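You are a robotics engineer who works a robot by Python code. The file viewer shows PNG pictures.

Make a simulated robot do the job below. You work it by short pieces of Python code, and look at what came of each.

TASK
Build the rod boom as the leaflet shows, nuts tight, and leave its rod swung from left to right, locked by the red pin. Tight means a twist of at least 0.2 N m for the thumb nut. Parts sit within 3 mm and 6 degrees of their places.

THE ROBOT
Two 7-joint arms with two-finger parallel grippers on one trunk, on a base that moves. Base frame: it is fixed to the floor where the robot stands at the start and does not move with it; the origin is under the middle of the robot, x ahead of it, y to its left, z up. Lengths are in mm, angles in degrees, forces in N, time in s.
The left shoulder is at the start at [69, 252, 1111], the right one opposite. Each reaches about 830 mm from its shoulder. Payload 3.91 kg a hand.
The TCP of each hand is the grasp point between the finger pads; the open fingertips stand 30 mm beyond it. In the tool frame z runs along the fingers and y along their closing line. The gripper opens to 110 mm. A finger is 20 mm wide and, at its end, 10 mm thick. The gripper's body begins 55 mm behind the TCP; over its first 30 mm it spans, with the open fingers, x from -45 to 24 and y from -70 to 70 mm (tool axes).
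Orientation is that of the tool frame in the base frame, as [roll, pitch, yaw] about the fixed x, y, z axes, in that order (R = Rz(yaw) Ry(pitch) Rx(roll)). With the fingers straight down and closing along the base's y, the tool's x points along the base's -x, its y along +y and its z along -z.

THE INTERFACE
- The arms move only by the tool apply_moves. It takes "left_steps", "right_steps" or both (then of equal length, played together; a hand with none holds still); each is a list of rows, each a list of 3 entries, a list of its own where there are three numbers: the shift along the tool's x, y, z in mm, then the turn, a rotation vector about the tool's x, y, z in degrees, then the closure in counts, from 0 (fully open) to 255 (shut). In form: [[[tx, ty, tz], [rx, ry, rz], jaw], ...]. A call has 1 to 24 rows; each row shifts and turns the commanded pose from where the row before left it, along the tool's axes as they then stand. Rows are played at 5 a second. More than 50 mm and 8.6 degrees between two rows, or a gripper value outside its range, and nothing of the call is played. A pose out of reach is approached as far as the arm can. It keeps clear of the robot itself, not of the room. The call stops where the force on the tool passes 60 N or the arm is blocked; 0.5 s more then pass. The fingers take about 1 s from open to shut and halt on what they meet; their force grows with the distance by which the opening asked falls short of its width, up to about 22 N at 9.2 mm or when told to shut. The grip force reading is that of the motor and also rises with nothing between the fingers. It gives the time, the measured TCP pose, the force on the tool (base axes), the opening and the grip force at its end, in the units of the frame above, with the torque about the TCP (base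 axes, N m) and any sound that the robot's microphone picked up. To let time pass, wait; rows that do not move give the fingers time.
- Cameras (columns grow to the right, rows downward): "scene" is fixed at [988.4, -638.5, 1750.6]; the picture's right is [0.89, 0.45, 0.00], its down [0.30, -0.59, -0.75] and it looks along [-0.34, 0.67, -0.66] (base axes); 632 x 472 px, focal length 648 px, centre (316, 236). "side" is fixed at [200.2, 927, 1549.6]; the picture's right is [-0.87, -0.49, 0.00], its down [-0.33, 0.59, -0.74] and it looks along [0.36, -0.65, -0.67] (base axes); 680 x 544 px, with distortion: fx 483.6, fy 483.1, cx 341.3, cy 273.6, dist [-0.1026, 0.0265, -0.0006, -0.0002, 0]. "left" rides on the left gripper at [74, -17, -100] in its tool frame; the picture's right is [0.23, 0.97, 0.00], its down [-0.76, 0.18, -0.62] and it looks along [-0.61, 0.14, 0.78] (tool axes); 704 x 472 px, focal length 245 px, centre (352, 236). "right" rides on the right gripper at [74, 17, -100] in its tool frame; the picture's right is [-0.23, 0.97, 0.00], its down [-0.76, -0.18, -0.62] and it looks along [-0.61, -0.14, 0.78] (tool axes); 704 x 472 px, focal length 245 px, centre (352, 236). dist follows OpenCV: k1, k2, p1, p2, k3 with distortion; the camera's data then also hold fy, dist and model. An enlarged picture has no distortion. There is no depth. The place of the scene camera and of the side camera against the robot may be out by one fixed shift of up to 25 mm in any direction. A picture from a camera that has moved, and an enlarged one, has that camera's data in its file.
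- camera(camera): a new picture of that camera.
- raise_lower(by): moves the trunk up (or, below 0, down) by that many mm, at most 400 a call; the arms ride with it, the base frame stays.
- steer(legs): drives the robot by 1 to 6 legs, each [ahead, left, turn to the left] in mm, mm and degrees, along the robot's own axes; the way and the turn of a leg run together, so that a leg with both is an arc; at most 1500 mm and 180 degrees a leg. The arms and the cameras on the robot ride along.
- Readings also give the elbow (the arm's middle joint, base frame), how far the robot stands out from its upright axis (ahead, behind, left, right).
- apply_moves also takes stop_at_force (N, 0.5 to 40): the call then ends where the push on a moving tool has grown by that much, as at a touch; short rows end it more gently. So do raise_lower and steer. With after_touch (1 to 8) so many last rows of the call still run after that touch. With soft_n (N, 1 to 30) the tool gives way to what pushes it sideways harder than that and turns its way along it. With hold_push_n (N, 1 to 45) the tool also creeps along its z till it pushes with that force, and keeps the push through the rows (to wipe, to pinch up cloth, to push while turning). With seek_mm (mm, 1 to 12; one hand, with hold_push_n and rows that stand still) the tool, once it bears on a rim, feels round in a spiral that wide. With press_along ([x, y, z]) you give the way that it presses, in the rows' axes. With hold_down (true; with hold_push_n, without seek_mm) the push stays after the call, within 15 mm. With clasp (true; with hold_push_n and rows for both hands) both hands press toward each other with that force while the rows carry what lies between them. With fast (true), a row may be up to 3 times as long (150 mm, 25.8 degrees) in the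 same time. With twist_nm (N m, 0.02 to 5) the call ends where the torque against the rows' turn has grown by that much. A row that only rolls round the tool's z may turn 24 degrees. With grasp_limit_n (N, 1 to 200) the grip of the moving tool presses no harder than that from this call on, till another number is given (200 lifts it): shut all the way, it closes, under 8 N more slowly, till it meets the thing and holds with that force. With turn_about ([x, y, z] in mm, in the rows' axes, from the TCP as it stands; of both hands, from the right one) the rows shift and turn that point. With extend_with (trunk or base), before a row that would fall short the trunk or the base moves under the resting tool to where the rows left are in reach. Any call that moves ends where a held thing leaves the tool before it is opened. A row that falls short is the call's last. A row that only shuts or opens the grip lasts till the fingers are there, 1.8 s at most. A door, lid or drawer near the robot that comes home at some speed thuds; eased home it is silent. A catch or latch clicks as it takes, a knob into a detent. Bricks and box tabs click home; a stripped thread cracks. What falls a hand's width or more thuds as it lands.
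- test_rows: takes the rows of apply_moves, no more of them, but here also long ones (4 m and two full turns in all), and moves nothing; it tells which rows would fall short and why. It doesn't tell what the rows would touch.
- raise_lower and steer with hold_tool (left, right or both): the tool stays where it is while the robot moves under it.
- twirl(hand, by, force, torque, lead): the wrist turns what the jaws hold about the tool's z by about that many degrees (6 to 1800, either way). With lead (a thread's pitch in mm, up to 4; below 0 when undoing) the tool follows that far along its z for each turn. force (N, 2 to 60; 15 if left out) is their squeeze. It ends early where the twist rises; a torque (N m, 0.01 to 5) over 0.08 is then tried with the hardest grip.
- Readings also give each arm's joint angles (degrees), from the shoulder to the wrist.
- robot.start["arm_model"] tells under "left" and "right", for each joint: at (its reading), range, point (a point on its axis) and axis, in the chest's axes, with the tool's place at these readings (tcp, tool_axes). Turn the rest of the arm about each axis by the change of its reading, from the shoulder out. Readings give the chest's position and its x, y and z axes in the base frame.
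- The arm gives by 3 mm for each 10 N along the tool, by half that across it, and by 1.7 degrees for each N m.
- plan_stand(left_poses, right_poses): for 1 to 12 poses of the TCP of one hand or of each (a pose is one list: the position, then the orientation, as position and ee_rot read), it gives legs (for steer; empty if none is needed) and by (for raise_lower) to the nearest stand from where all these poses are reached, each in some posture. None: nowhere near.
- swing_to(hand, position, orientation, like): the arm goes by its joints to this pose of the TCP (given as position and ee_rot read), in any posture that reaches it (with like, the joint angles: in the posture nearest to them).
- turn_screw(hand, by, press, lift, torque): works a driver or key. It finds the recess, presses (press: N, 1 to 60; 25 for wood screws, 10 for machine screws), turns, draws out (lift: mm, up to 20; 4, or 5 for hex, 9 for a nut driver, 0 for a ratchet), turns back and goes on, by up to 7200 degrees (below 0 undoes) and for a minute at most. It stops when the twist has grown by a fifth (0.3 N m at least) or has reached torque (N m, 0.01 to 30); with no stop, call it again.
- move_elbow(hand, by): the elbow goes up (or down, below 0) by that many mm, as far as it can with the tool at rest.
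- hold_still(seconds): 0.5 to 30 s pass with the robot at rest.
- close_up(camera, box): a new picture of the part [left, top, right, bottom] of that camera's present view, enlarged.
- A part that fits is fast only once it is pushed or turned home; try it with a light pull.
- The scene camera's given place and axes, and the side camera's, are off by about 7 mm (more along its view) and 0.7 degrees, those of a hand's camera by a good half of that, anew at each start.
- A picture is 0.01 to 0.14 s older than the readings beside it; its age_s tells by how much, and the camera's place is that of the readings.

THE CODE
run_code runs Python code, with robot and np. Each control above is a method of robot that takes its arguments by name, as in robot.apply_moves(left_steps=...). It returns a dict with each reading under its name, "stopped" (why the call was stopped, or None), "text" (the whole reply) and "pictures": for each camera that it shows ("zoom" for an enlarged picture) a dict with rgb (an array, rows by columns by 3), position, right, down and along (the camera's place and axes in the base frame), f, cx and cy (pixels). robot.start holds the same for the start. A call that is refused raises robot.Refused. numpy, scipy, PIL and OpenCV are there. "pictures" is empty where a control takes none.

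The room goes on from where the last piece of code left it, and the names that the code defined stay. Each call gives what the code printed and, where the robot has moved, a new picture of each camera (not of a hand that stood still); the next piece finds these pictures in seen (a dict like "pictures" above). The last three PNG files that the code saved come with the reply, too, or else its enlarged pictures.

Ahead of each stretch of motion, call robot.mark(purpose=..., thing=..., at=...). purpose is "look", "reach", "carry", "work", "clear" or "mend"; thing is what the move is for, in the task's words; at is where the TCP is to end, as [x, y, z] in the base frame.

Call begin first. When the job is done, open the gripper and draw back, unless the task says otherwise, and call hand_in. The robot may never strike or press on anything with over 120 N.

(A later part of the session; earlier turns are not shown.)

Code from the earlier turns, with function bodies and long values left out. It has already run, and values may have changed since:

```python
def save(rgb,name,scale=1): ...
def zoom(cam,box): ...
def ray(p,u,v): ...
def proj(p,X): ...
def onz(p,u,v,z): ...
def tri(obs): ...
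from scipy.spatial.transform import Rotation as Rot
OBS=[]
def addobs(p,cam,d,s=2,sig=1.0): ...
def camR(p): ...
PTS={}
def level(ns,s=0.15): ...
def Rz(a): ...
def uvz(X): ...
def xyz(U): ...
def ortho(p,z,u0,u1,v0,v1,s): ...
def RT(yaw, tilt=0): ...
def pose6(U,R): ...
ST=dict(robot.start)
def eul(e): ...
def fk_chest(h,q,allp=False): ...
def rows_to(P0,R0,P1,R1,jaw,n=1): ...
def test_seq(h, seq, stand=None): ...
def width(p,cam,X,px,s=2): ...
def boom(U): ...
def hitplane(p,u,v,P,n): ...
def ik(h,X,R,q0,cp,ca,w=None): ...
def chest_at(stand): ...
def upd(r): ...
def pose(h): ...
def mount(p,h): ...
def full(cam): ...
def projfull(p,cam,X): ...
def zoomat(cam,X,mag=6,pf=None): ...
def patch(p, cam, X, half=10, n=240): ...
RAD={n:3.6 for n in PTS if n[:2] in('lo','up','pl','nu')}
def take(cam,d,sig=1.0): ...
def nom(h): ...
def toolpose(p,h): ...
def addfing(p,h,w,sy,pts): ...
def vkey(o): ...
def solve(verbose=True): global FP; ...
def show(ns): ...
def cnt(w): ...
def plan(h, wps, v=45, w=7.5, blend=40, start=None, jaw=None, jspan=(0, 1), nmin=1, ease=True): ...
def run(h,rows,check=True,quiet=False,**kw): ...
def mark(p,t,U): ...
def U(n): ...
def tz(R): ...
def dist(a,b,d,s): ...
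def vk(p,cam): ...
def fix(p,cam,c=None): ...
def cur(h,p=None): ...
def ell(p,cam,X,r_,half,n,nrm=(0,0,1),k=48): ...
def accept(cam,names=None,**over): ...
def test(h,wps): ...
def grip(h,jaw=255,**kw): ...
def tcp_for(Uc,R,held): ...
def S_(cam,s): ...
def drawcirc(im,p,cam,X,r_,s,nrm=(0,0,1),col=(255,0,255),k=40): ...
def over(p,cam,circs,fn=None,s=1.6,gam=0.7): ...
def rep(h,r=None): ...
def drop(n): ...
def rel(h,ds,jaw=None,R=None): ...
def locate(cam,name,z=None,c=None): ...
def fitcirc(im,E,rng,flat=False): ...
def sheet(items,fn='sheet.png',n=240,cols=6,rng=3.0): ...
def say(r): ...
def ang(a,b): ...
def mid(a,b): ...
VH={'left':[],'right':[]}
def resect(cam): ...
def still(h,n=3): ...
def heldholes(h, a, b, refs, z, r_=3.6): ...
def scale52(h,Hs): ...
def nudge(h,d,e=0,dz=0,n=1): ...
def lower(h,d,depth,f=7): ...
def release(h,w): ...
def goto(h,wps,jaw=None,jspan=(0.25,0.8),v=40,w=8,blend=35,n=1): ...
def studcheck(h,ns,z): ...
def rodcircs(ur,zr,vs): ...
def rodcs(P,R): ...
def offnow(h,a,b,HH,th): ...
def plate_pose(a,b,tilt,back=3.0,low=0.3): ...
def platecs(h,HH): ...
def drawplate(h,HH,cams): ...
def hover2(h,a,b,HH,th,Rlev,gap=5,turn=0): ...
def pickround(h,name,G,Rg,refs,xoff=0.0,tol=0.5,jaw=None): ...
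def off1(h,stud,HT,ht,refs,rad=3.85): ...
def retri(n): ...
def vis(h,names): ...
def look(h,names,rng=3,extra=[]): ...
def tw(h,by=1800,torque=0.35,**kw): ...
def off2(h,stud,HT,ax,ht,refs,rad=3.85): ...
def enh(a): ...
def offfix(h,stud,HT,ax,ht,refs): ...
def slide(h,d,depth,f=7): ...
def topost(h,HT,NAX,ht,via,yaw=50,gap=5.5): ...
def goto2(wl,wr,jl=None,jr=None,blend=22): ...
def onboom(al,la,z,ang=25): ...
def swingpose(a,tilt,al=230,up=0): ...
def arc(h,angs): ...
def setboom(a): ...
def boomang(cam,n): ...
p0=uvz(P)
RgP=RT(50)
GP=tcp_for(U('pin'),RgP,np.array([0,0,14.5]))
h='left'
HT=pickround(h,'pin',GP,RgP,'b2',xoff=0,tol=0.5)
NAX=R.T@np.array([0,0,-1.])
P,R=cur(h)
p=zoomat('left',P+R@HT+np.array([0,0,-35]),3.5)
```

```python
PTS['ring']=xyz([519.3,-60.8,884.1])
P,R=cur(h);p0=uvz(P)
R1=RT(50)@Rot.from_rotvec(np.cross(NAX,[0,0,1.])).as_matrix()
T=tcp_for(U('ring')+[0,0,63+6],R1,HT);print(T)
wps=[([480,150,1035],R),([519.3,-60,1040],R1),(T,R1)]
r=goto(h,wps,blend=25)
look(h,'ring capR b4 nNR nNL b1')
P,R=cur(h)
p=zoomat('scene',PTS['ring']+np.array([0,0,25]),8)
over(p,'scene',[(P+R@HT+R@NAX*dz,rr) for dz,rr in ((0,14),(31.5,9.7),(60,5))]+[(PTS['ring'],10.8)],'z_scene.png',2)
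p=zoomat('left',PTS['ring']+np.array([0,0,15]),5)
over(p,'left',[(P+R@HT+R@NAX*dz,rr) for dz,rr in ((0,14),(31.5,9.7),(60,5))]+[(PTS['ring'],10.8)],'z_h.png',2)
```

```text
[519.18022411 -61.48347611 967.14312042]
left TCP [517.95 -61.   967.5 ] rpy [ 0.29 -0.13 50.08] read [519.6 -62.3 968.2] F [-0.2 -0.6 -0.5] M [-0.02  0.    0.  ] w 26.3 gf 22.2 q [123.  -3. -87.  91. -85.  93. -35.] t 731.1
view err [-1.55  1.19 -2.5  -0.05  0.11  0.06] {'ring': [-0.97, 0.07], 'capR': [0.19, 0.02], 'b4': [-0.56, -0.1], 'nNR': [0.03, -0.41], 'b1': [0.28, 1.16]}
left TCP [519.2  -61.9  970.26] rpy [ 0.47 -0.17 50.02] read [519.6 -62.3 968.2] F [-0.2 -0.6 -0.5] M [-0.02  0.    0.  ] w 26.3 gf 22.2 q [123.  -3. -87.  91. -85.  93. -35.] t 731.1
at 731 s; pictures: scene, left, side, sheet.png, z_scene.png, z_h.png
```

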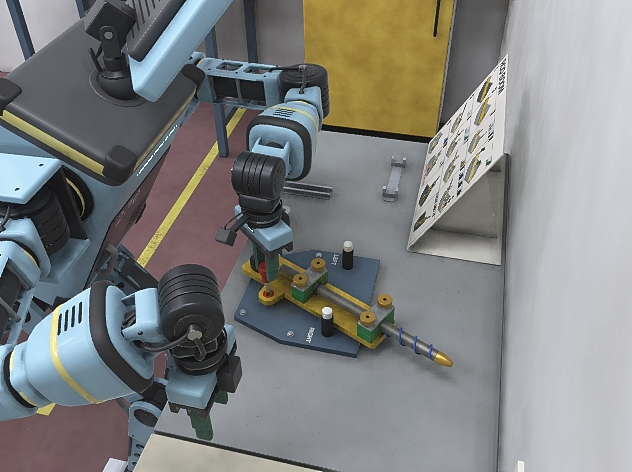

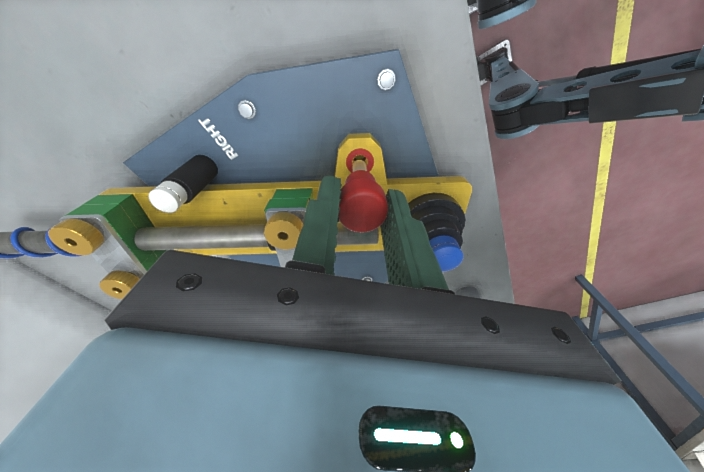

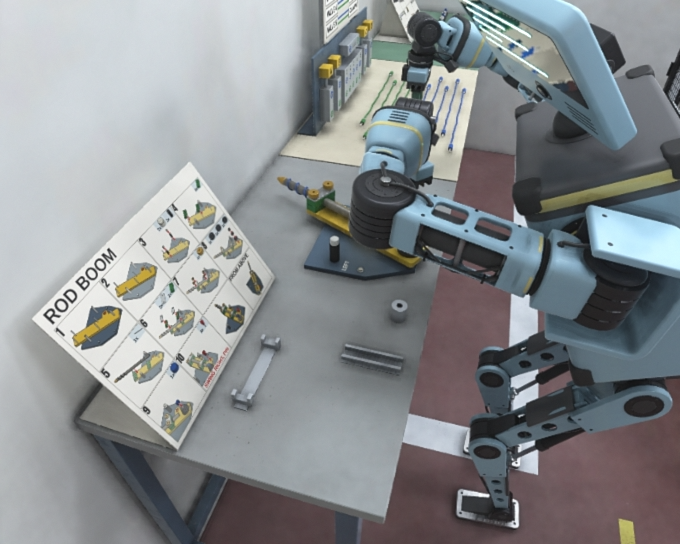

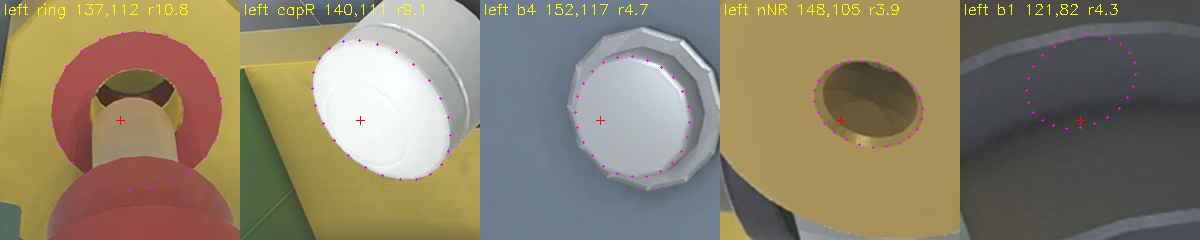

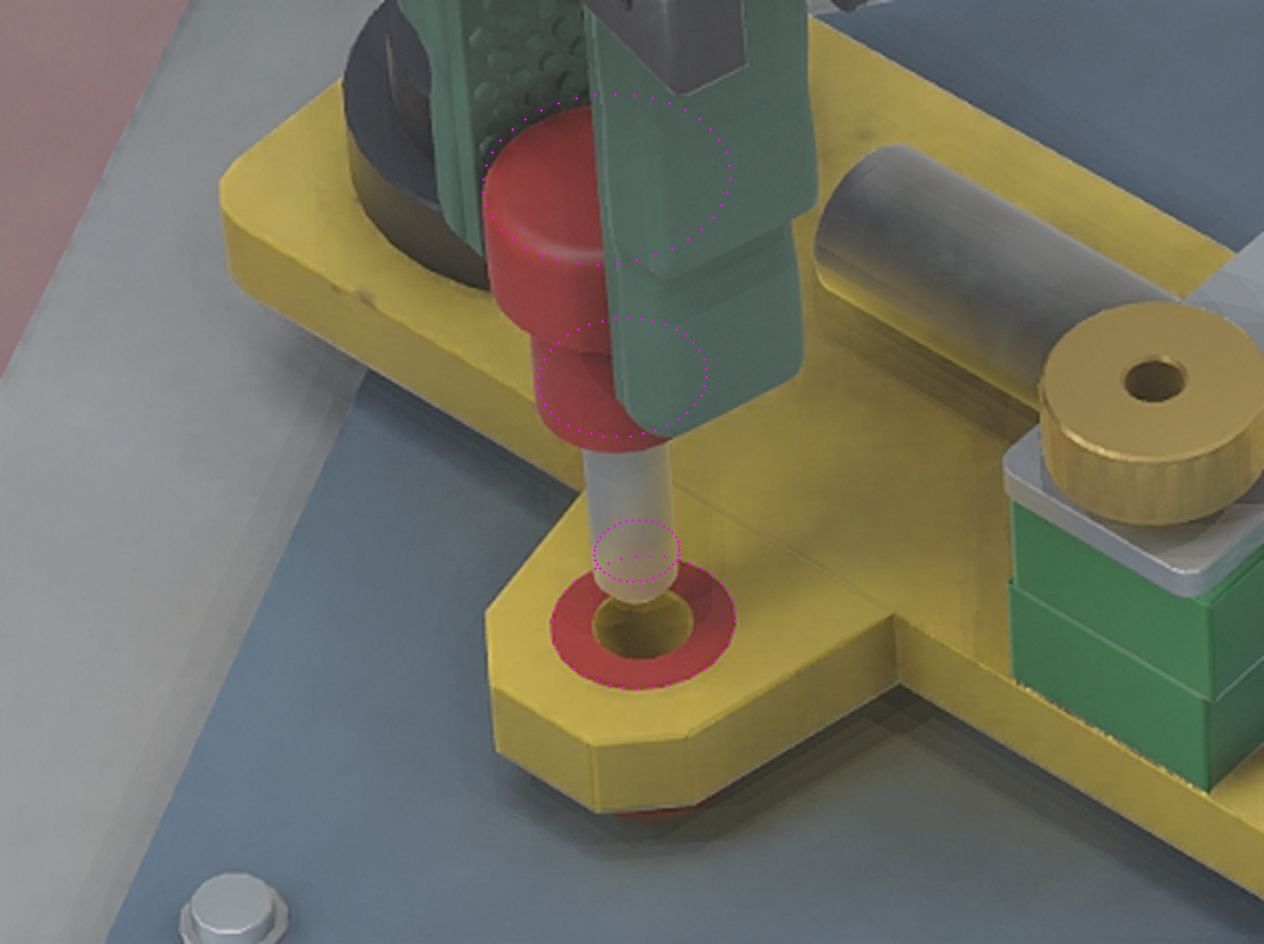

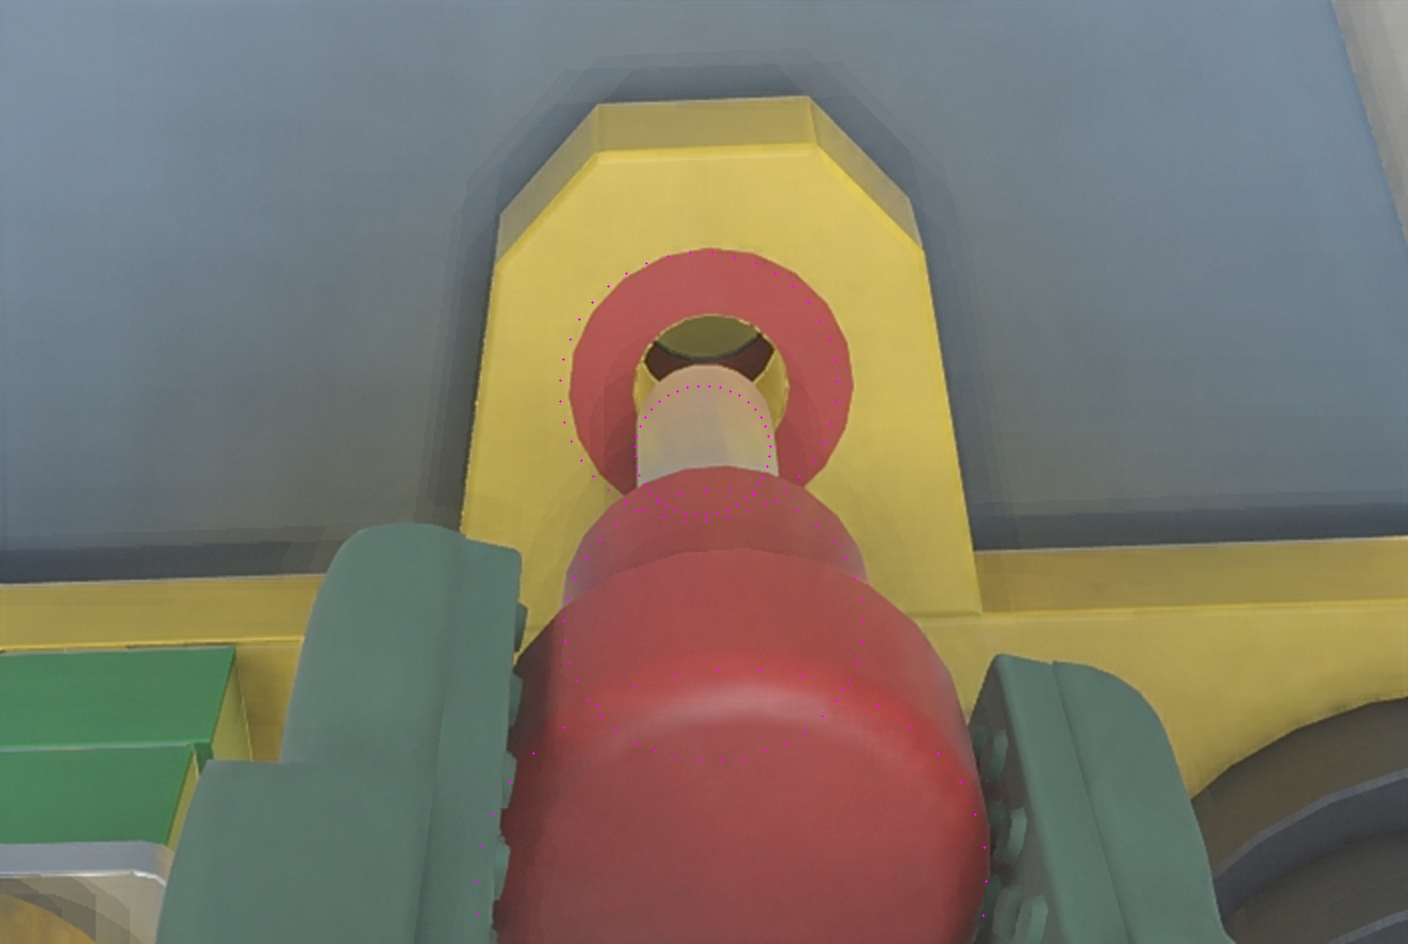

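```python
k=vk(full('left'),'left');OBS[:]=[o for o in OBS if vkey(o)!=k];VH['left'].pop()
look(h,'ring capR b4 nNR !nFR')
P,R=cur(h)
tipc=uvz(P+R@HT+R@NAX*62);print('tip',tipc.round(2),'ring by hand cam',uvz(locate(h,'ring')).round(2))
p=zoomat('scene',PTS['ring']+np.array([0,0,25]),8)
over(p,'scene',[(P+R@HT+R@NAX*dz,rr) for dz,rr in ((0,14),(31.5,9.7),(58,5))]+[(PTS['ring'],10.8)],'z_scene.png',2)
p=zoomat('left',PTS['ring']+np.array([0,0,15]),5)
over(p,'left',[(P+R@HT+R@NAX*dz,rr) for dz,rr in ((0,14),(31.5,9.7),(58,5))]+[(PTS['ring'],10.8)],'z_h.png',2)
```

```text
view err [-2.09  1.29 -0.68  0.15  0.02 -0.01] {'ring': [-0.01, 0.15], 'capR': [-0.19, 0.16], 'b4': [-0.23, -0.36], 'nNR': [0.32, 0.02], 'nFR': [0.15, -0.11]}
left TCP [520.24 -61.45 968.62] rpy [ 0.32  0.01 50.02] read [519.6 -62.3 968.2] F [-0.2 -0.6 -0.5] M [-0.02  0.    0.  ] w 26.3 gf 22.2 q [123.  -3. -87.  91. -85.  93. -35.] t 731.1
tip [520.26 -60.95 892.58] ring by hand cam [519.22 -60.94 884.1 ]
at 731 s; pictures: sheet.png, z_scene.png, z_h.png
```

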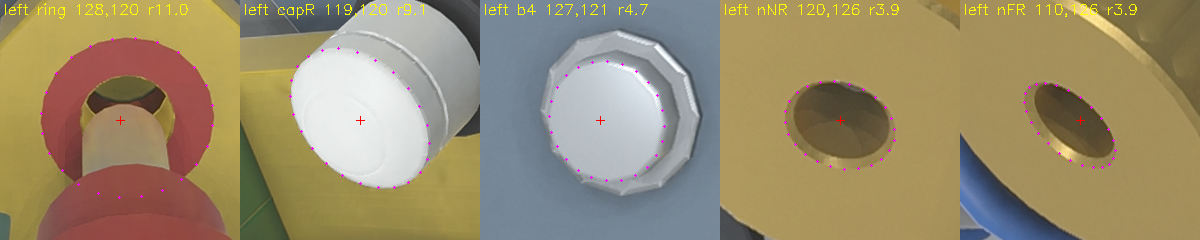

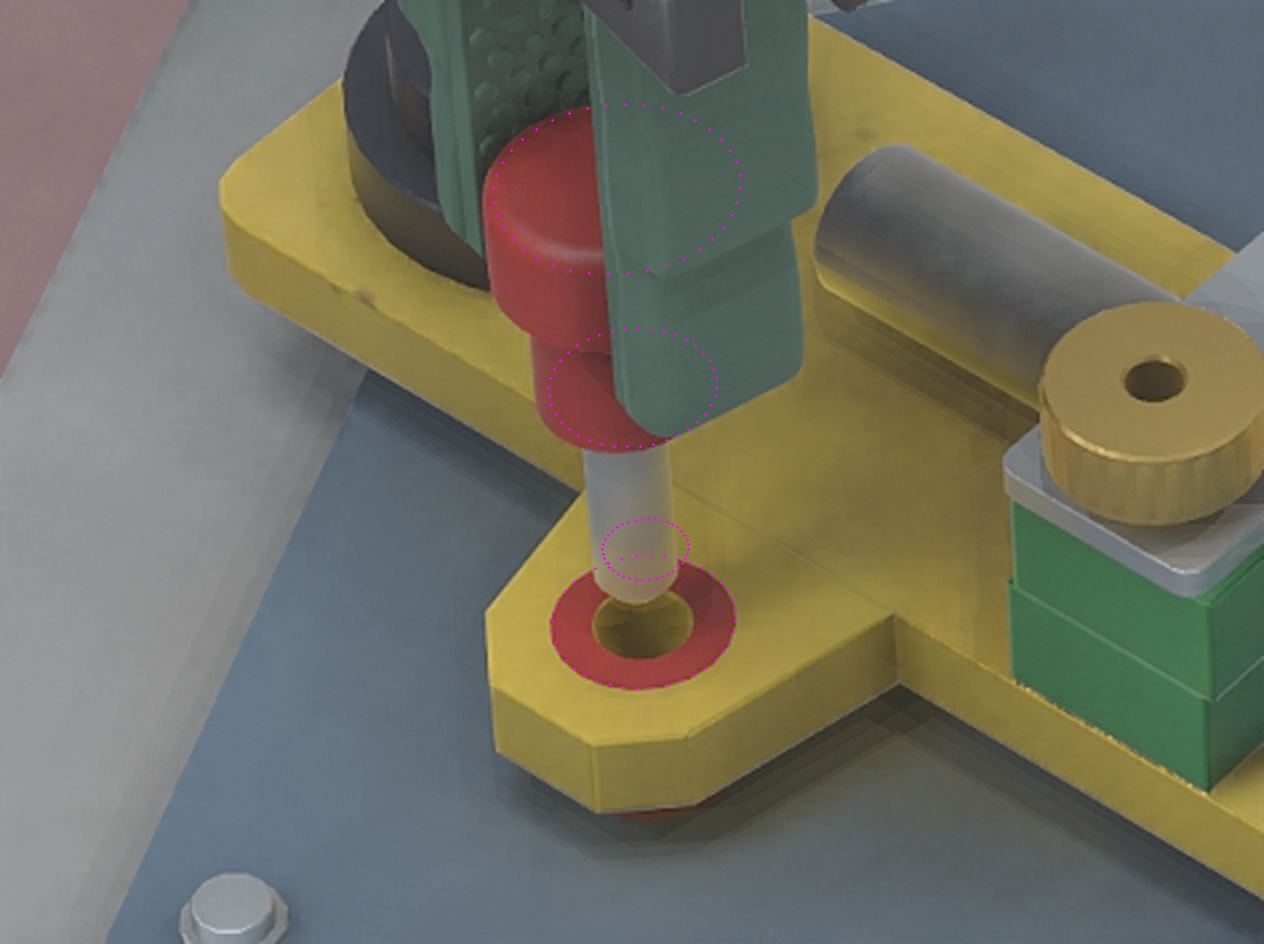

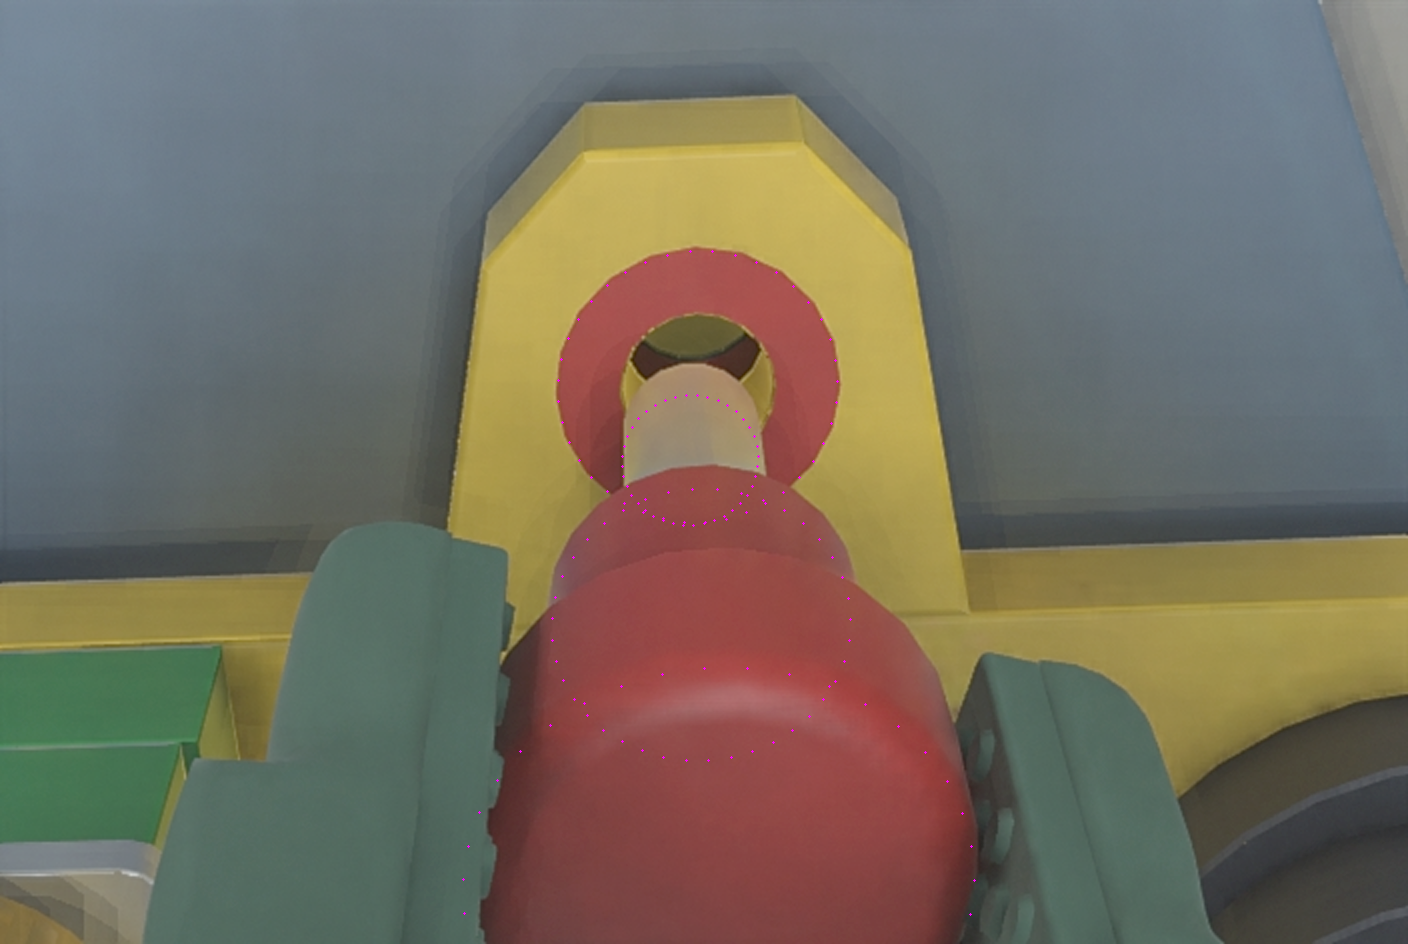

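```python
HT=HT+R.T@xyz([-0.92,-1.25,0])
mark('carry','red pin into the lug and base',[519.9,-60.3,929.6])
r=slide(h,np.array([-0.05,1.25]),39.0+0.8,f=8)
look(h,'capR b4 nNR')
P,R=cur(h);print('shoulder z',uvz(P+R@HT+R@NAX*31.5).round(2))
p=zoomat('scene',PTS['ring']+np.array([0,0,15]),8); save(p['rgb'],'z_scene.png',1.5)
```

```text
left TCP [518.96 -61.34 929.12] rpy [ 0.24 -0.18 50.07] read [517.4 -60.8 929. ] F [0.2 0.4 0.5] M [ 0.    0.   -0.01] w 26.3 gf 22.0 q [120.  -3. -90.  92. -89.  90. -35.] t 733.7
view err [ 0.44  0.42  0.19  0.05  0.03 -0.11] {'capR': [0.1, 0.09], 'b4': [-0.09, -0.09]}
left TCP [518.69 -60.49 929.  ] rpy [ 0.23 -0.17 50.1 ] read [517.4 -60.8 929. ] F [0.2 0.4 0.5] M [ 0.    0.   -0.01] w 26.3 gf 22.0 q [120.  -3. -90.  92. -89.  90. -35.] t 733.7
shoulder z [517.98 -61.11 883.45]
at 734 s; pictures: scene, left, side, sheet.png, z_scene.png
```

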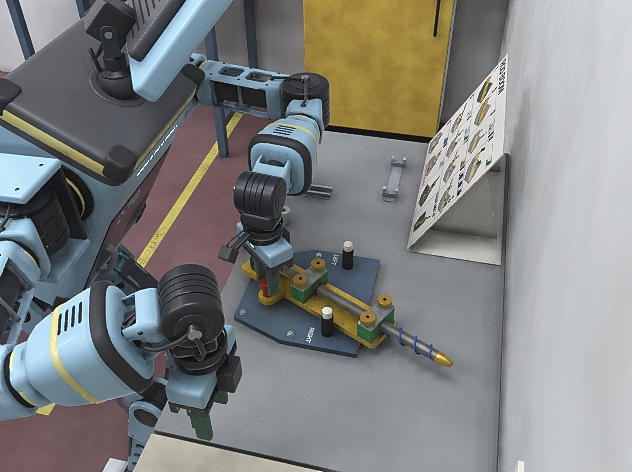

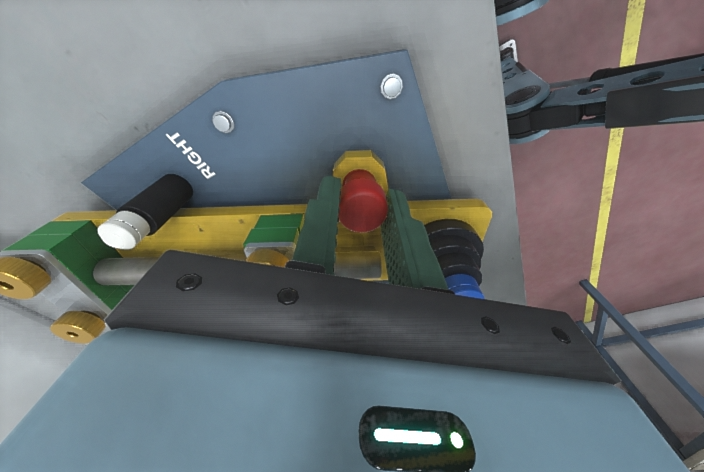

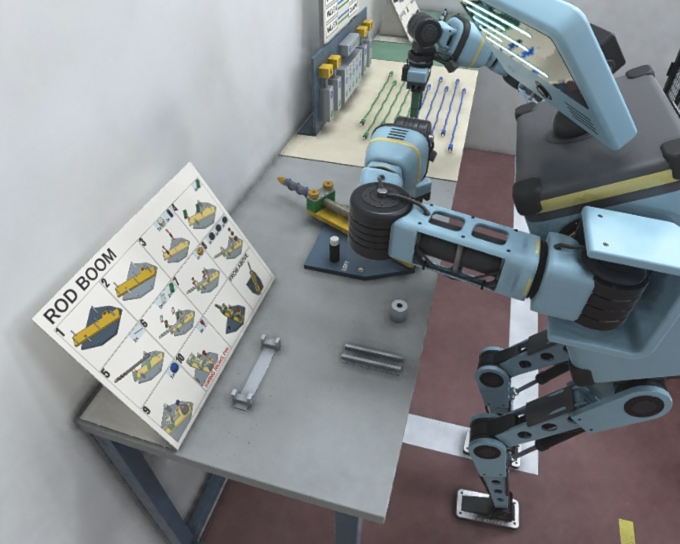

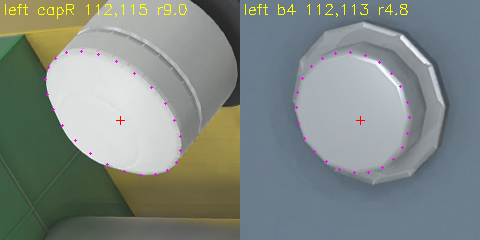

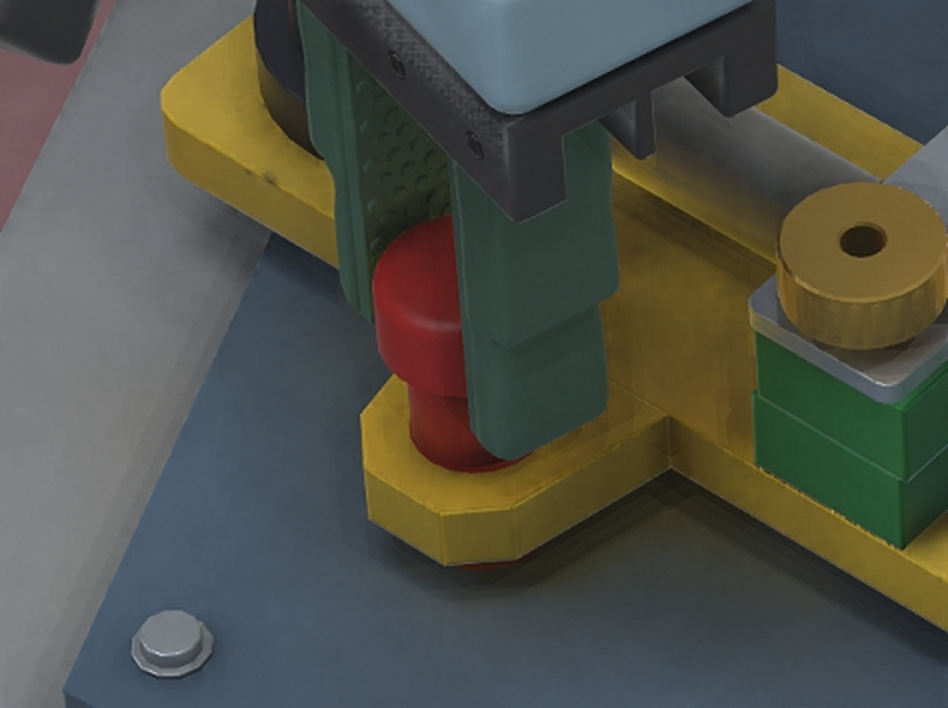

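```python
mark('work','press red pin home',[518.8,-60.5,928.5])
r=run(h,rel(h,[[0,0,-1.5],[0,0,-1.5],[0,0,-1]]),stop_at_force=8)
look(h,'capR b4 !nFR')
P,R=cur(h);print('shoulder z',uvz(P+R@HT+R@NAX*31.5).round(2))
```

```text
left TCP [518.75 -61.06 929.14] rpy [ 0.21 -0.19 50.06] read [517.3 -60.9 929. ] F [-0.6  0.1  0.4] M [ 0.01 -0.01  0.02] w 26.3 gf 22.1 q [120.  -3. -90.  92. -89.  90. -35.] t 735.0
  STOP stopped in row 3 (left hand): the force on the tool changed by as much as was asked; the commanded pose now lies on the row's line, as far along as the tool got {'stopped in row 3 (left hand)': "the force on the tool changed by as much as was asked; the commanded pose now lies on the row's line, as far along as the tool got"}
view err [-0.2   0.3   0.54  0.08  0.11 -0.06] {'capR': [-0.03, 0.25], 'b4': [-0.03, -0.11], 'nFR': [0.07, -0.04]}
left TCP [518.88 -60.67 928.64] rpy [ 0.29 -0.13 50.1 ] read [517.3 -60.9 929. ] F [-0.6  0.1  0.4] M [ 0.01 -0.01  0.02] w 26.3 gf 22.1 q [120.  -3. -90.  92. -89.  90. -35.] t 735.0
shoulder z [518.11 -61.28 883.09]
at 735 s; pictures: scene, side, sheet.png
```

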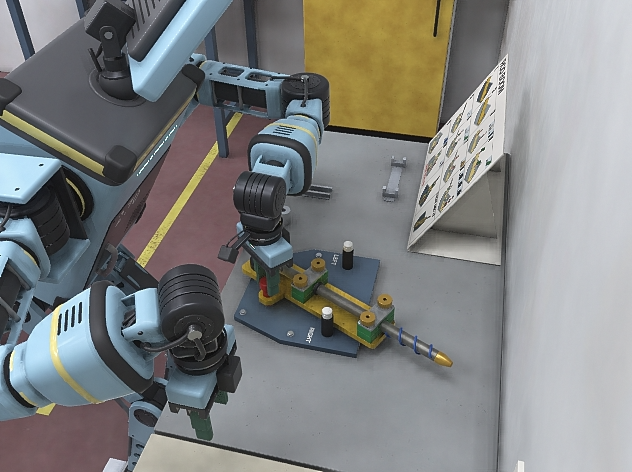

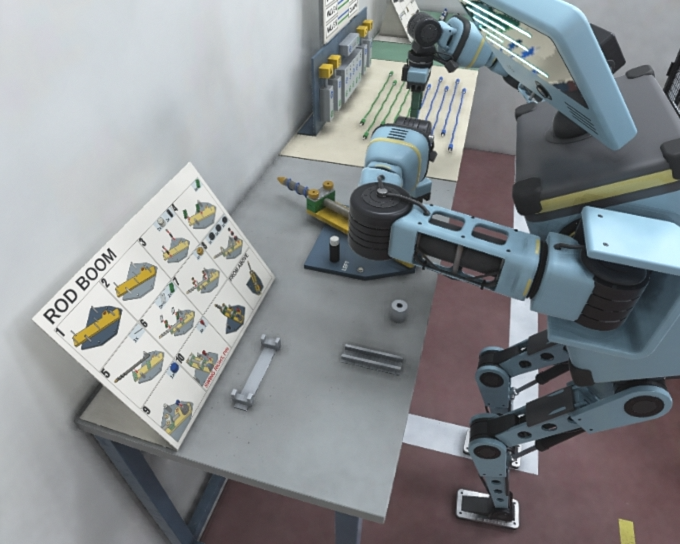

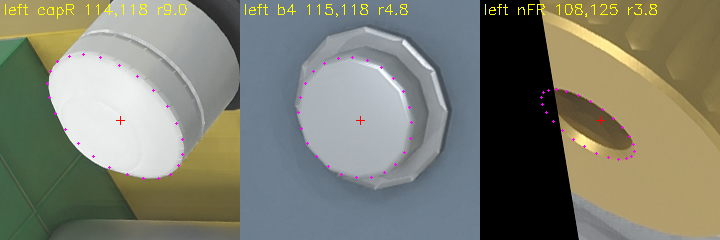

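```python
mark('clear','red pin',[460,510,1030])
release(h,44)
P,R=cur(h);p0=uvz(P)
r=goto(h,[(p0+[0,0,85],R),([510,230,1030],RT(65)),([460,510,1030],RT(80))],jaw=cnt(80),blend=30)
p=zoomat('scene',xyz([660,-50,900]),2.5); save(p['rgb'],'f_scene.png',2)
p=zoomat('side',xyz([660,-50,900]),3.3); save(p['rgb'],'f_side.png',2)
p=zoomat('scene',xyz([540,-30,905]),6); save(p['rgb'],'f_scene2.png',2)
```

```text
left TCP [ 462.19  511.63 1030.52] rpy [ 0.25  0.21 79.69] read [ 461.9  510.5 1031.8] F [ 0.1 -0.1  0.7] M [-0.01  0.01 -0.01] w 79.9 gf 0.1 q [118.  94. -70. 121. -79. 107. -70.] t 740.0
at 740 s; pictures: scene, left, side, f_scene.png, f_side.png, f_scene2.png
```

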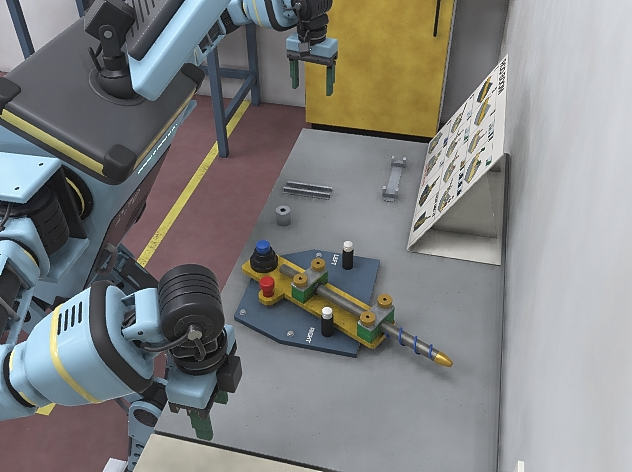

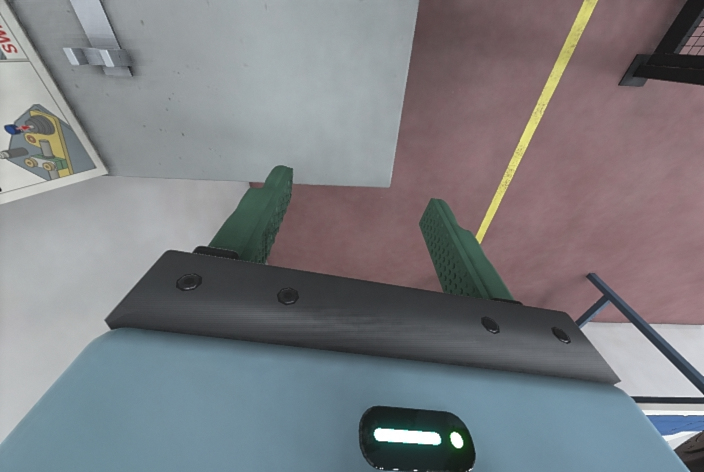

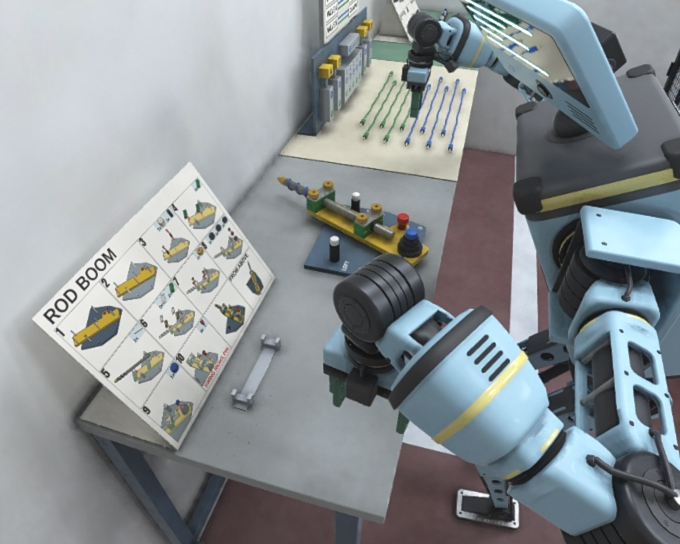

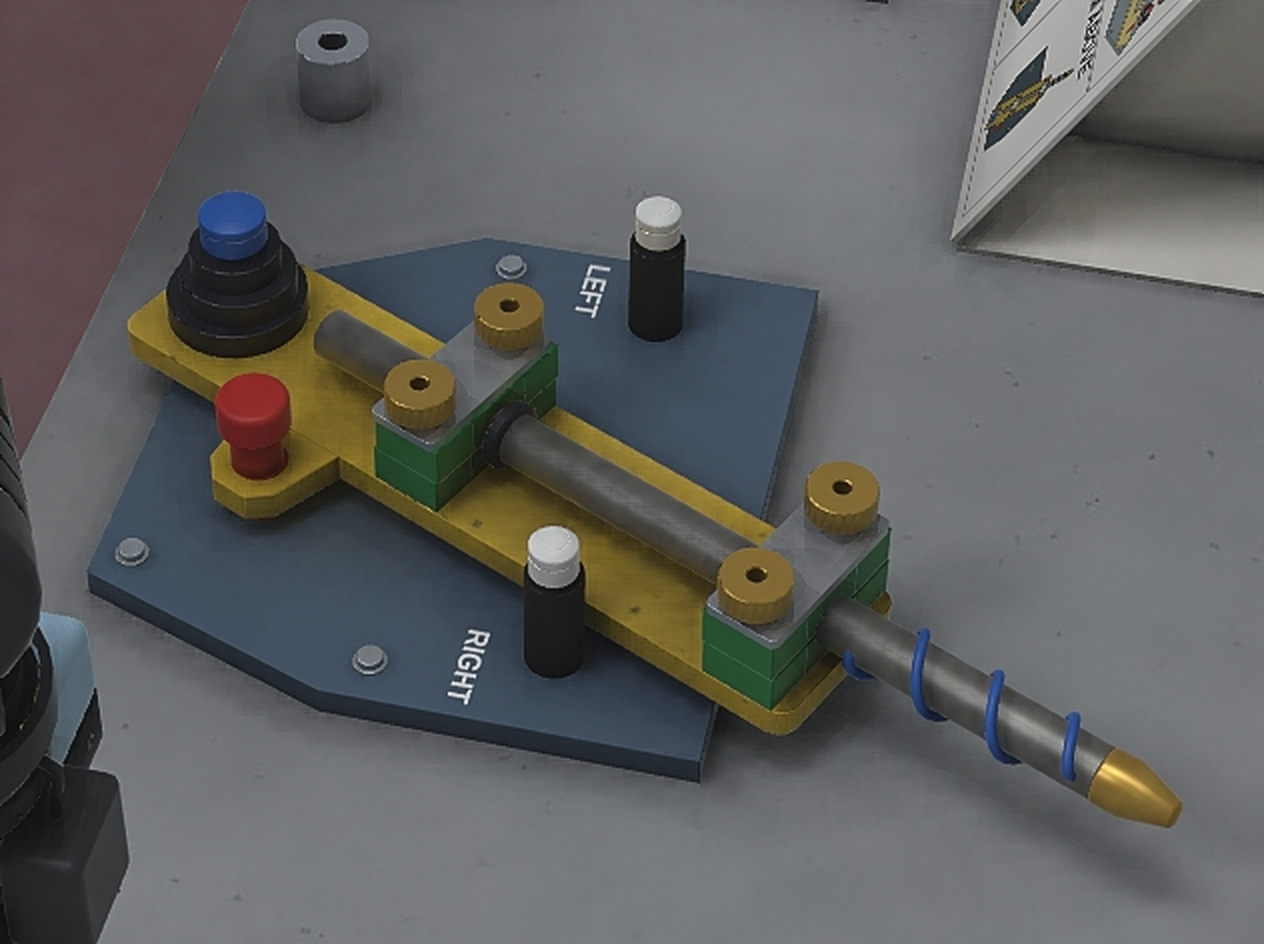

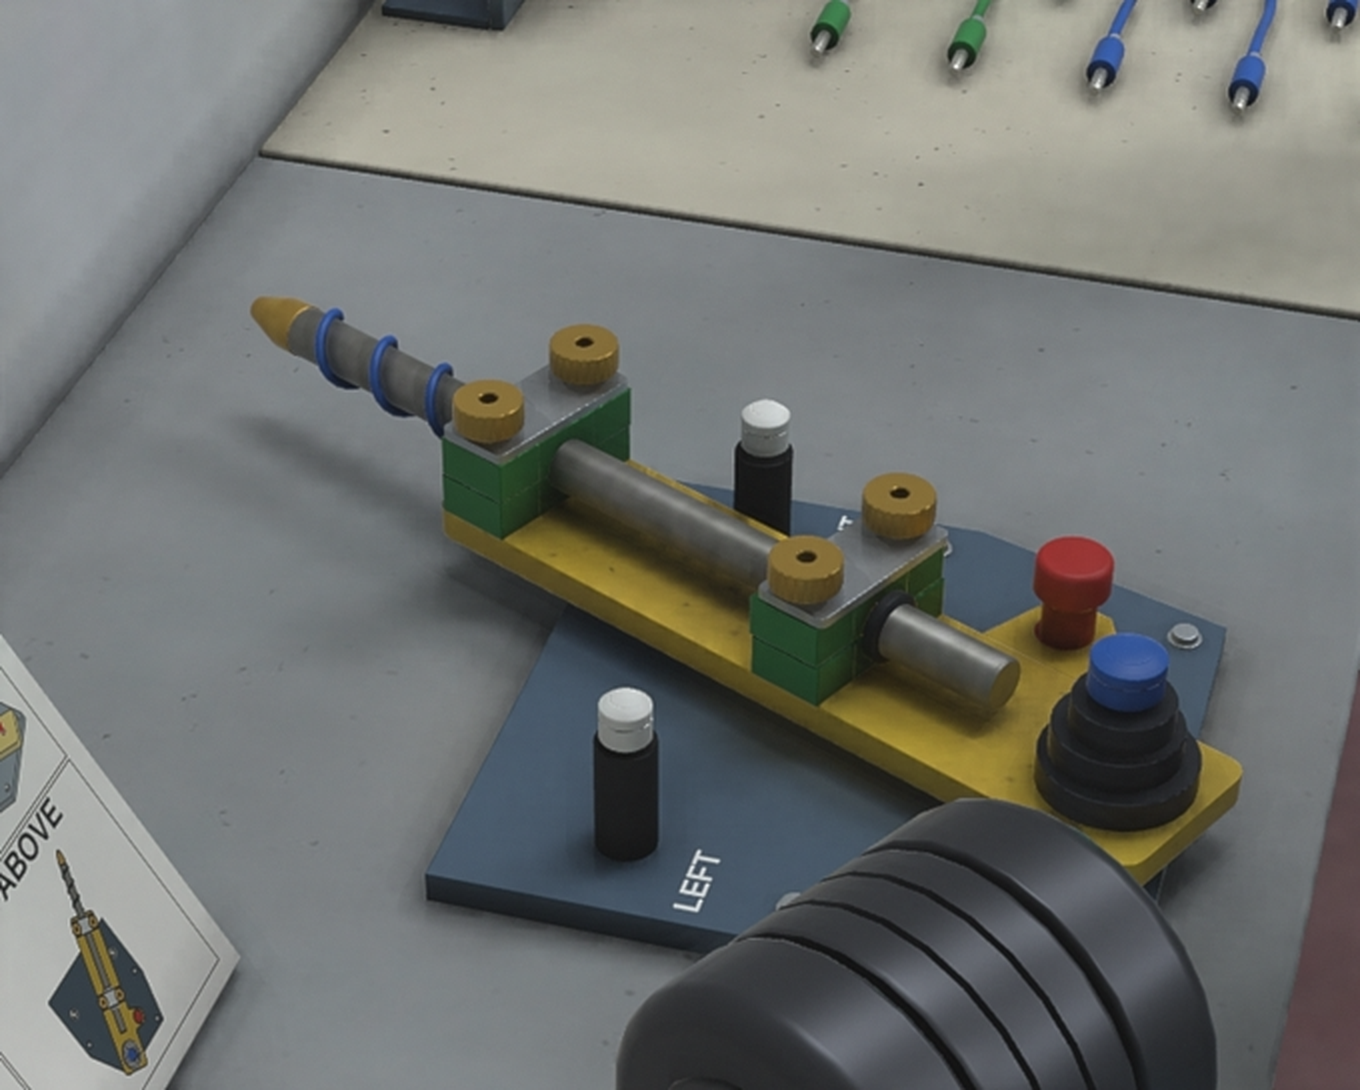

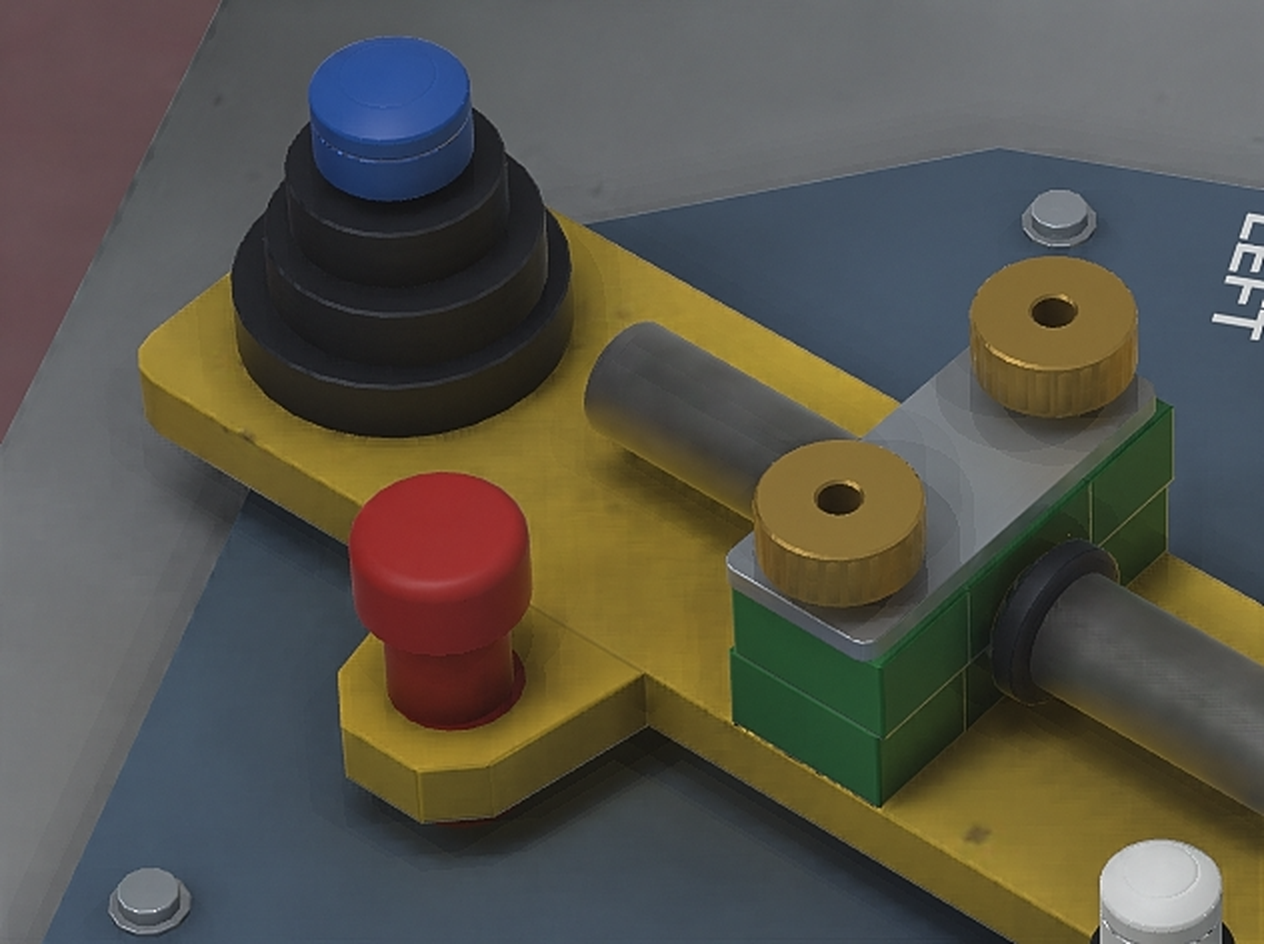

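```python
PTS['pin']=xyz([519.0,-61.0,915.2]);RAD['pin']=13.6
names='nFL nFR nNL nNR bcap pin capL capR'.split()
sheet([(c_,n) for c_ in ('scene','side') for n in names],cols=8,n=170,rng=3)
for n in names:
    zs=U(n)[2]+np.linspace(-3,3,61)
    e=[np.linalg.norm(locate('scene',n,z=z)-locate('side',n,z=z)) for z in zs];z=zs[int(np.argmin(e))]
    X=uvz((locate('scene',n,z=z)+locate('side',n,z=z))/2);print(n,X.round(1),'expected',U(n).round(1))
print(ST['left_grip_width'],ST['right_grip_width'])
```

```text
nFL [739.7 -73.4 935.4] expected [739.7 -73.  935.9]
nFR [ 717.9 -120.6  935. ] expected [ 717.7 -120.2  934.9]
nNL [603.7 -10.1 935.6] expected [603.7  -9.5 935.8]
nNR [581.6 -57.2 935. ] expected [581.8 -56.7 935. ]
bcap [487.5  15.  936.4] expected [487.8  15.9 937. ]
pin [518.3 -61.7 916.5] expected [519.  -61.  915.2]
capL [644.6  69.1 922. ] expected [644.6  69.7 922.3]
capR [ 644.6 -111.8  922.1] expected [ 644.6 -111.3  922.3]
79.9 46.6
at 740 s; pictures: sheet.png
```

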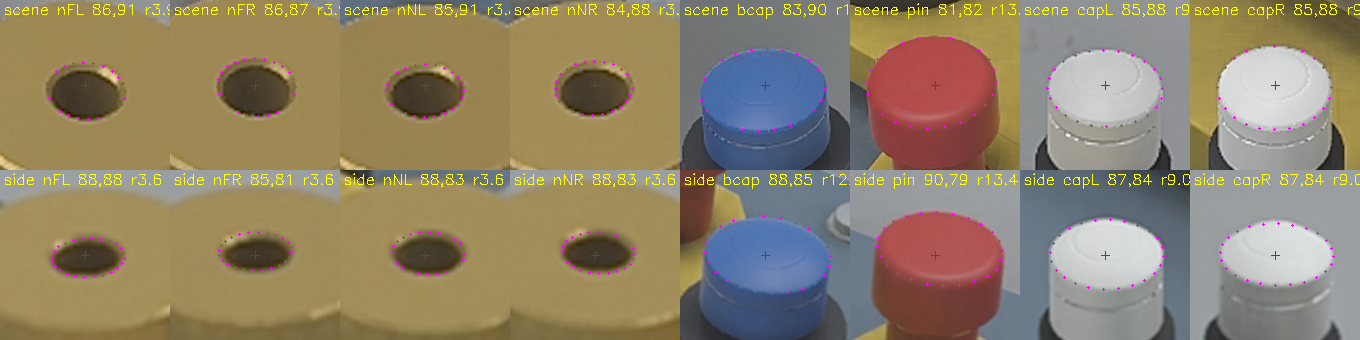

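Request:
hand_in()

```text
Handed in.
```

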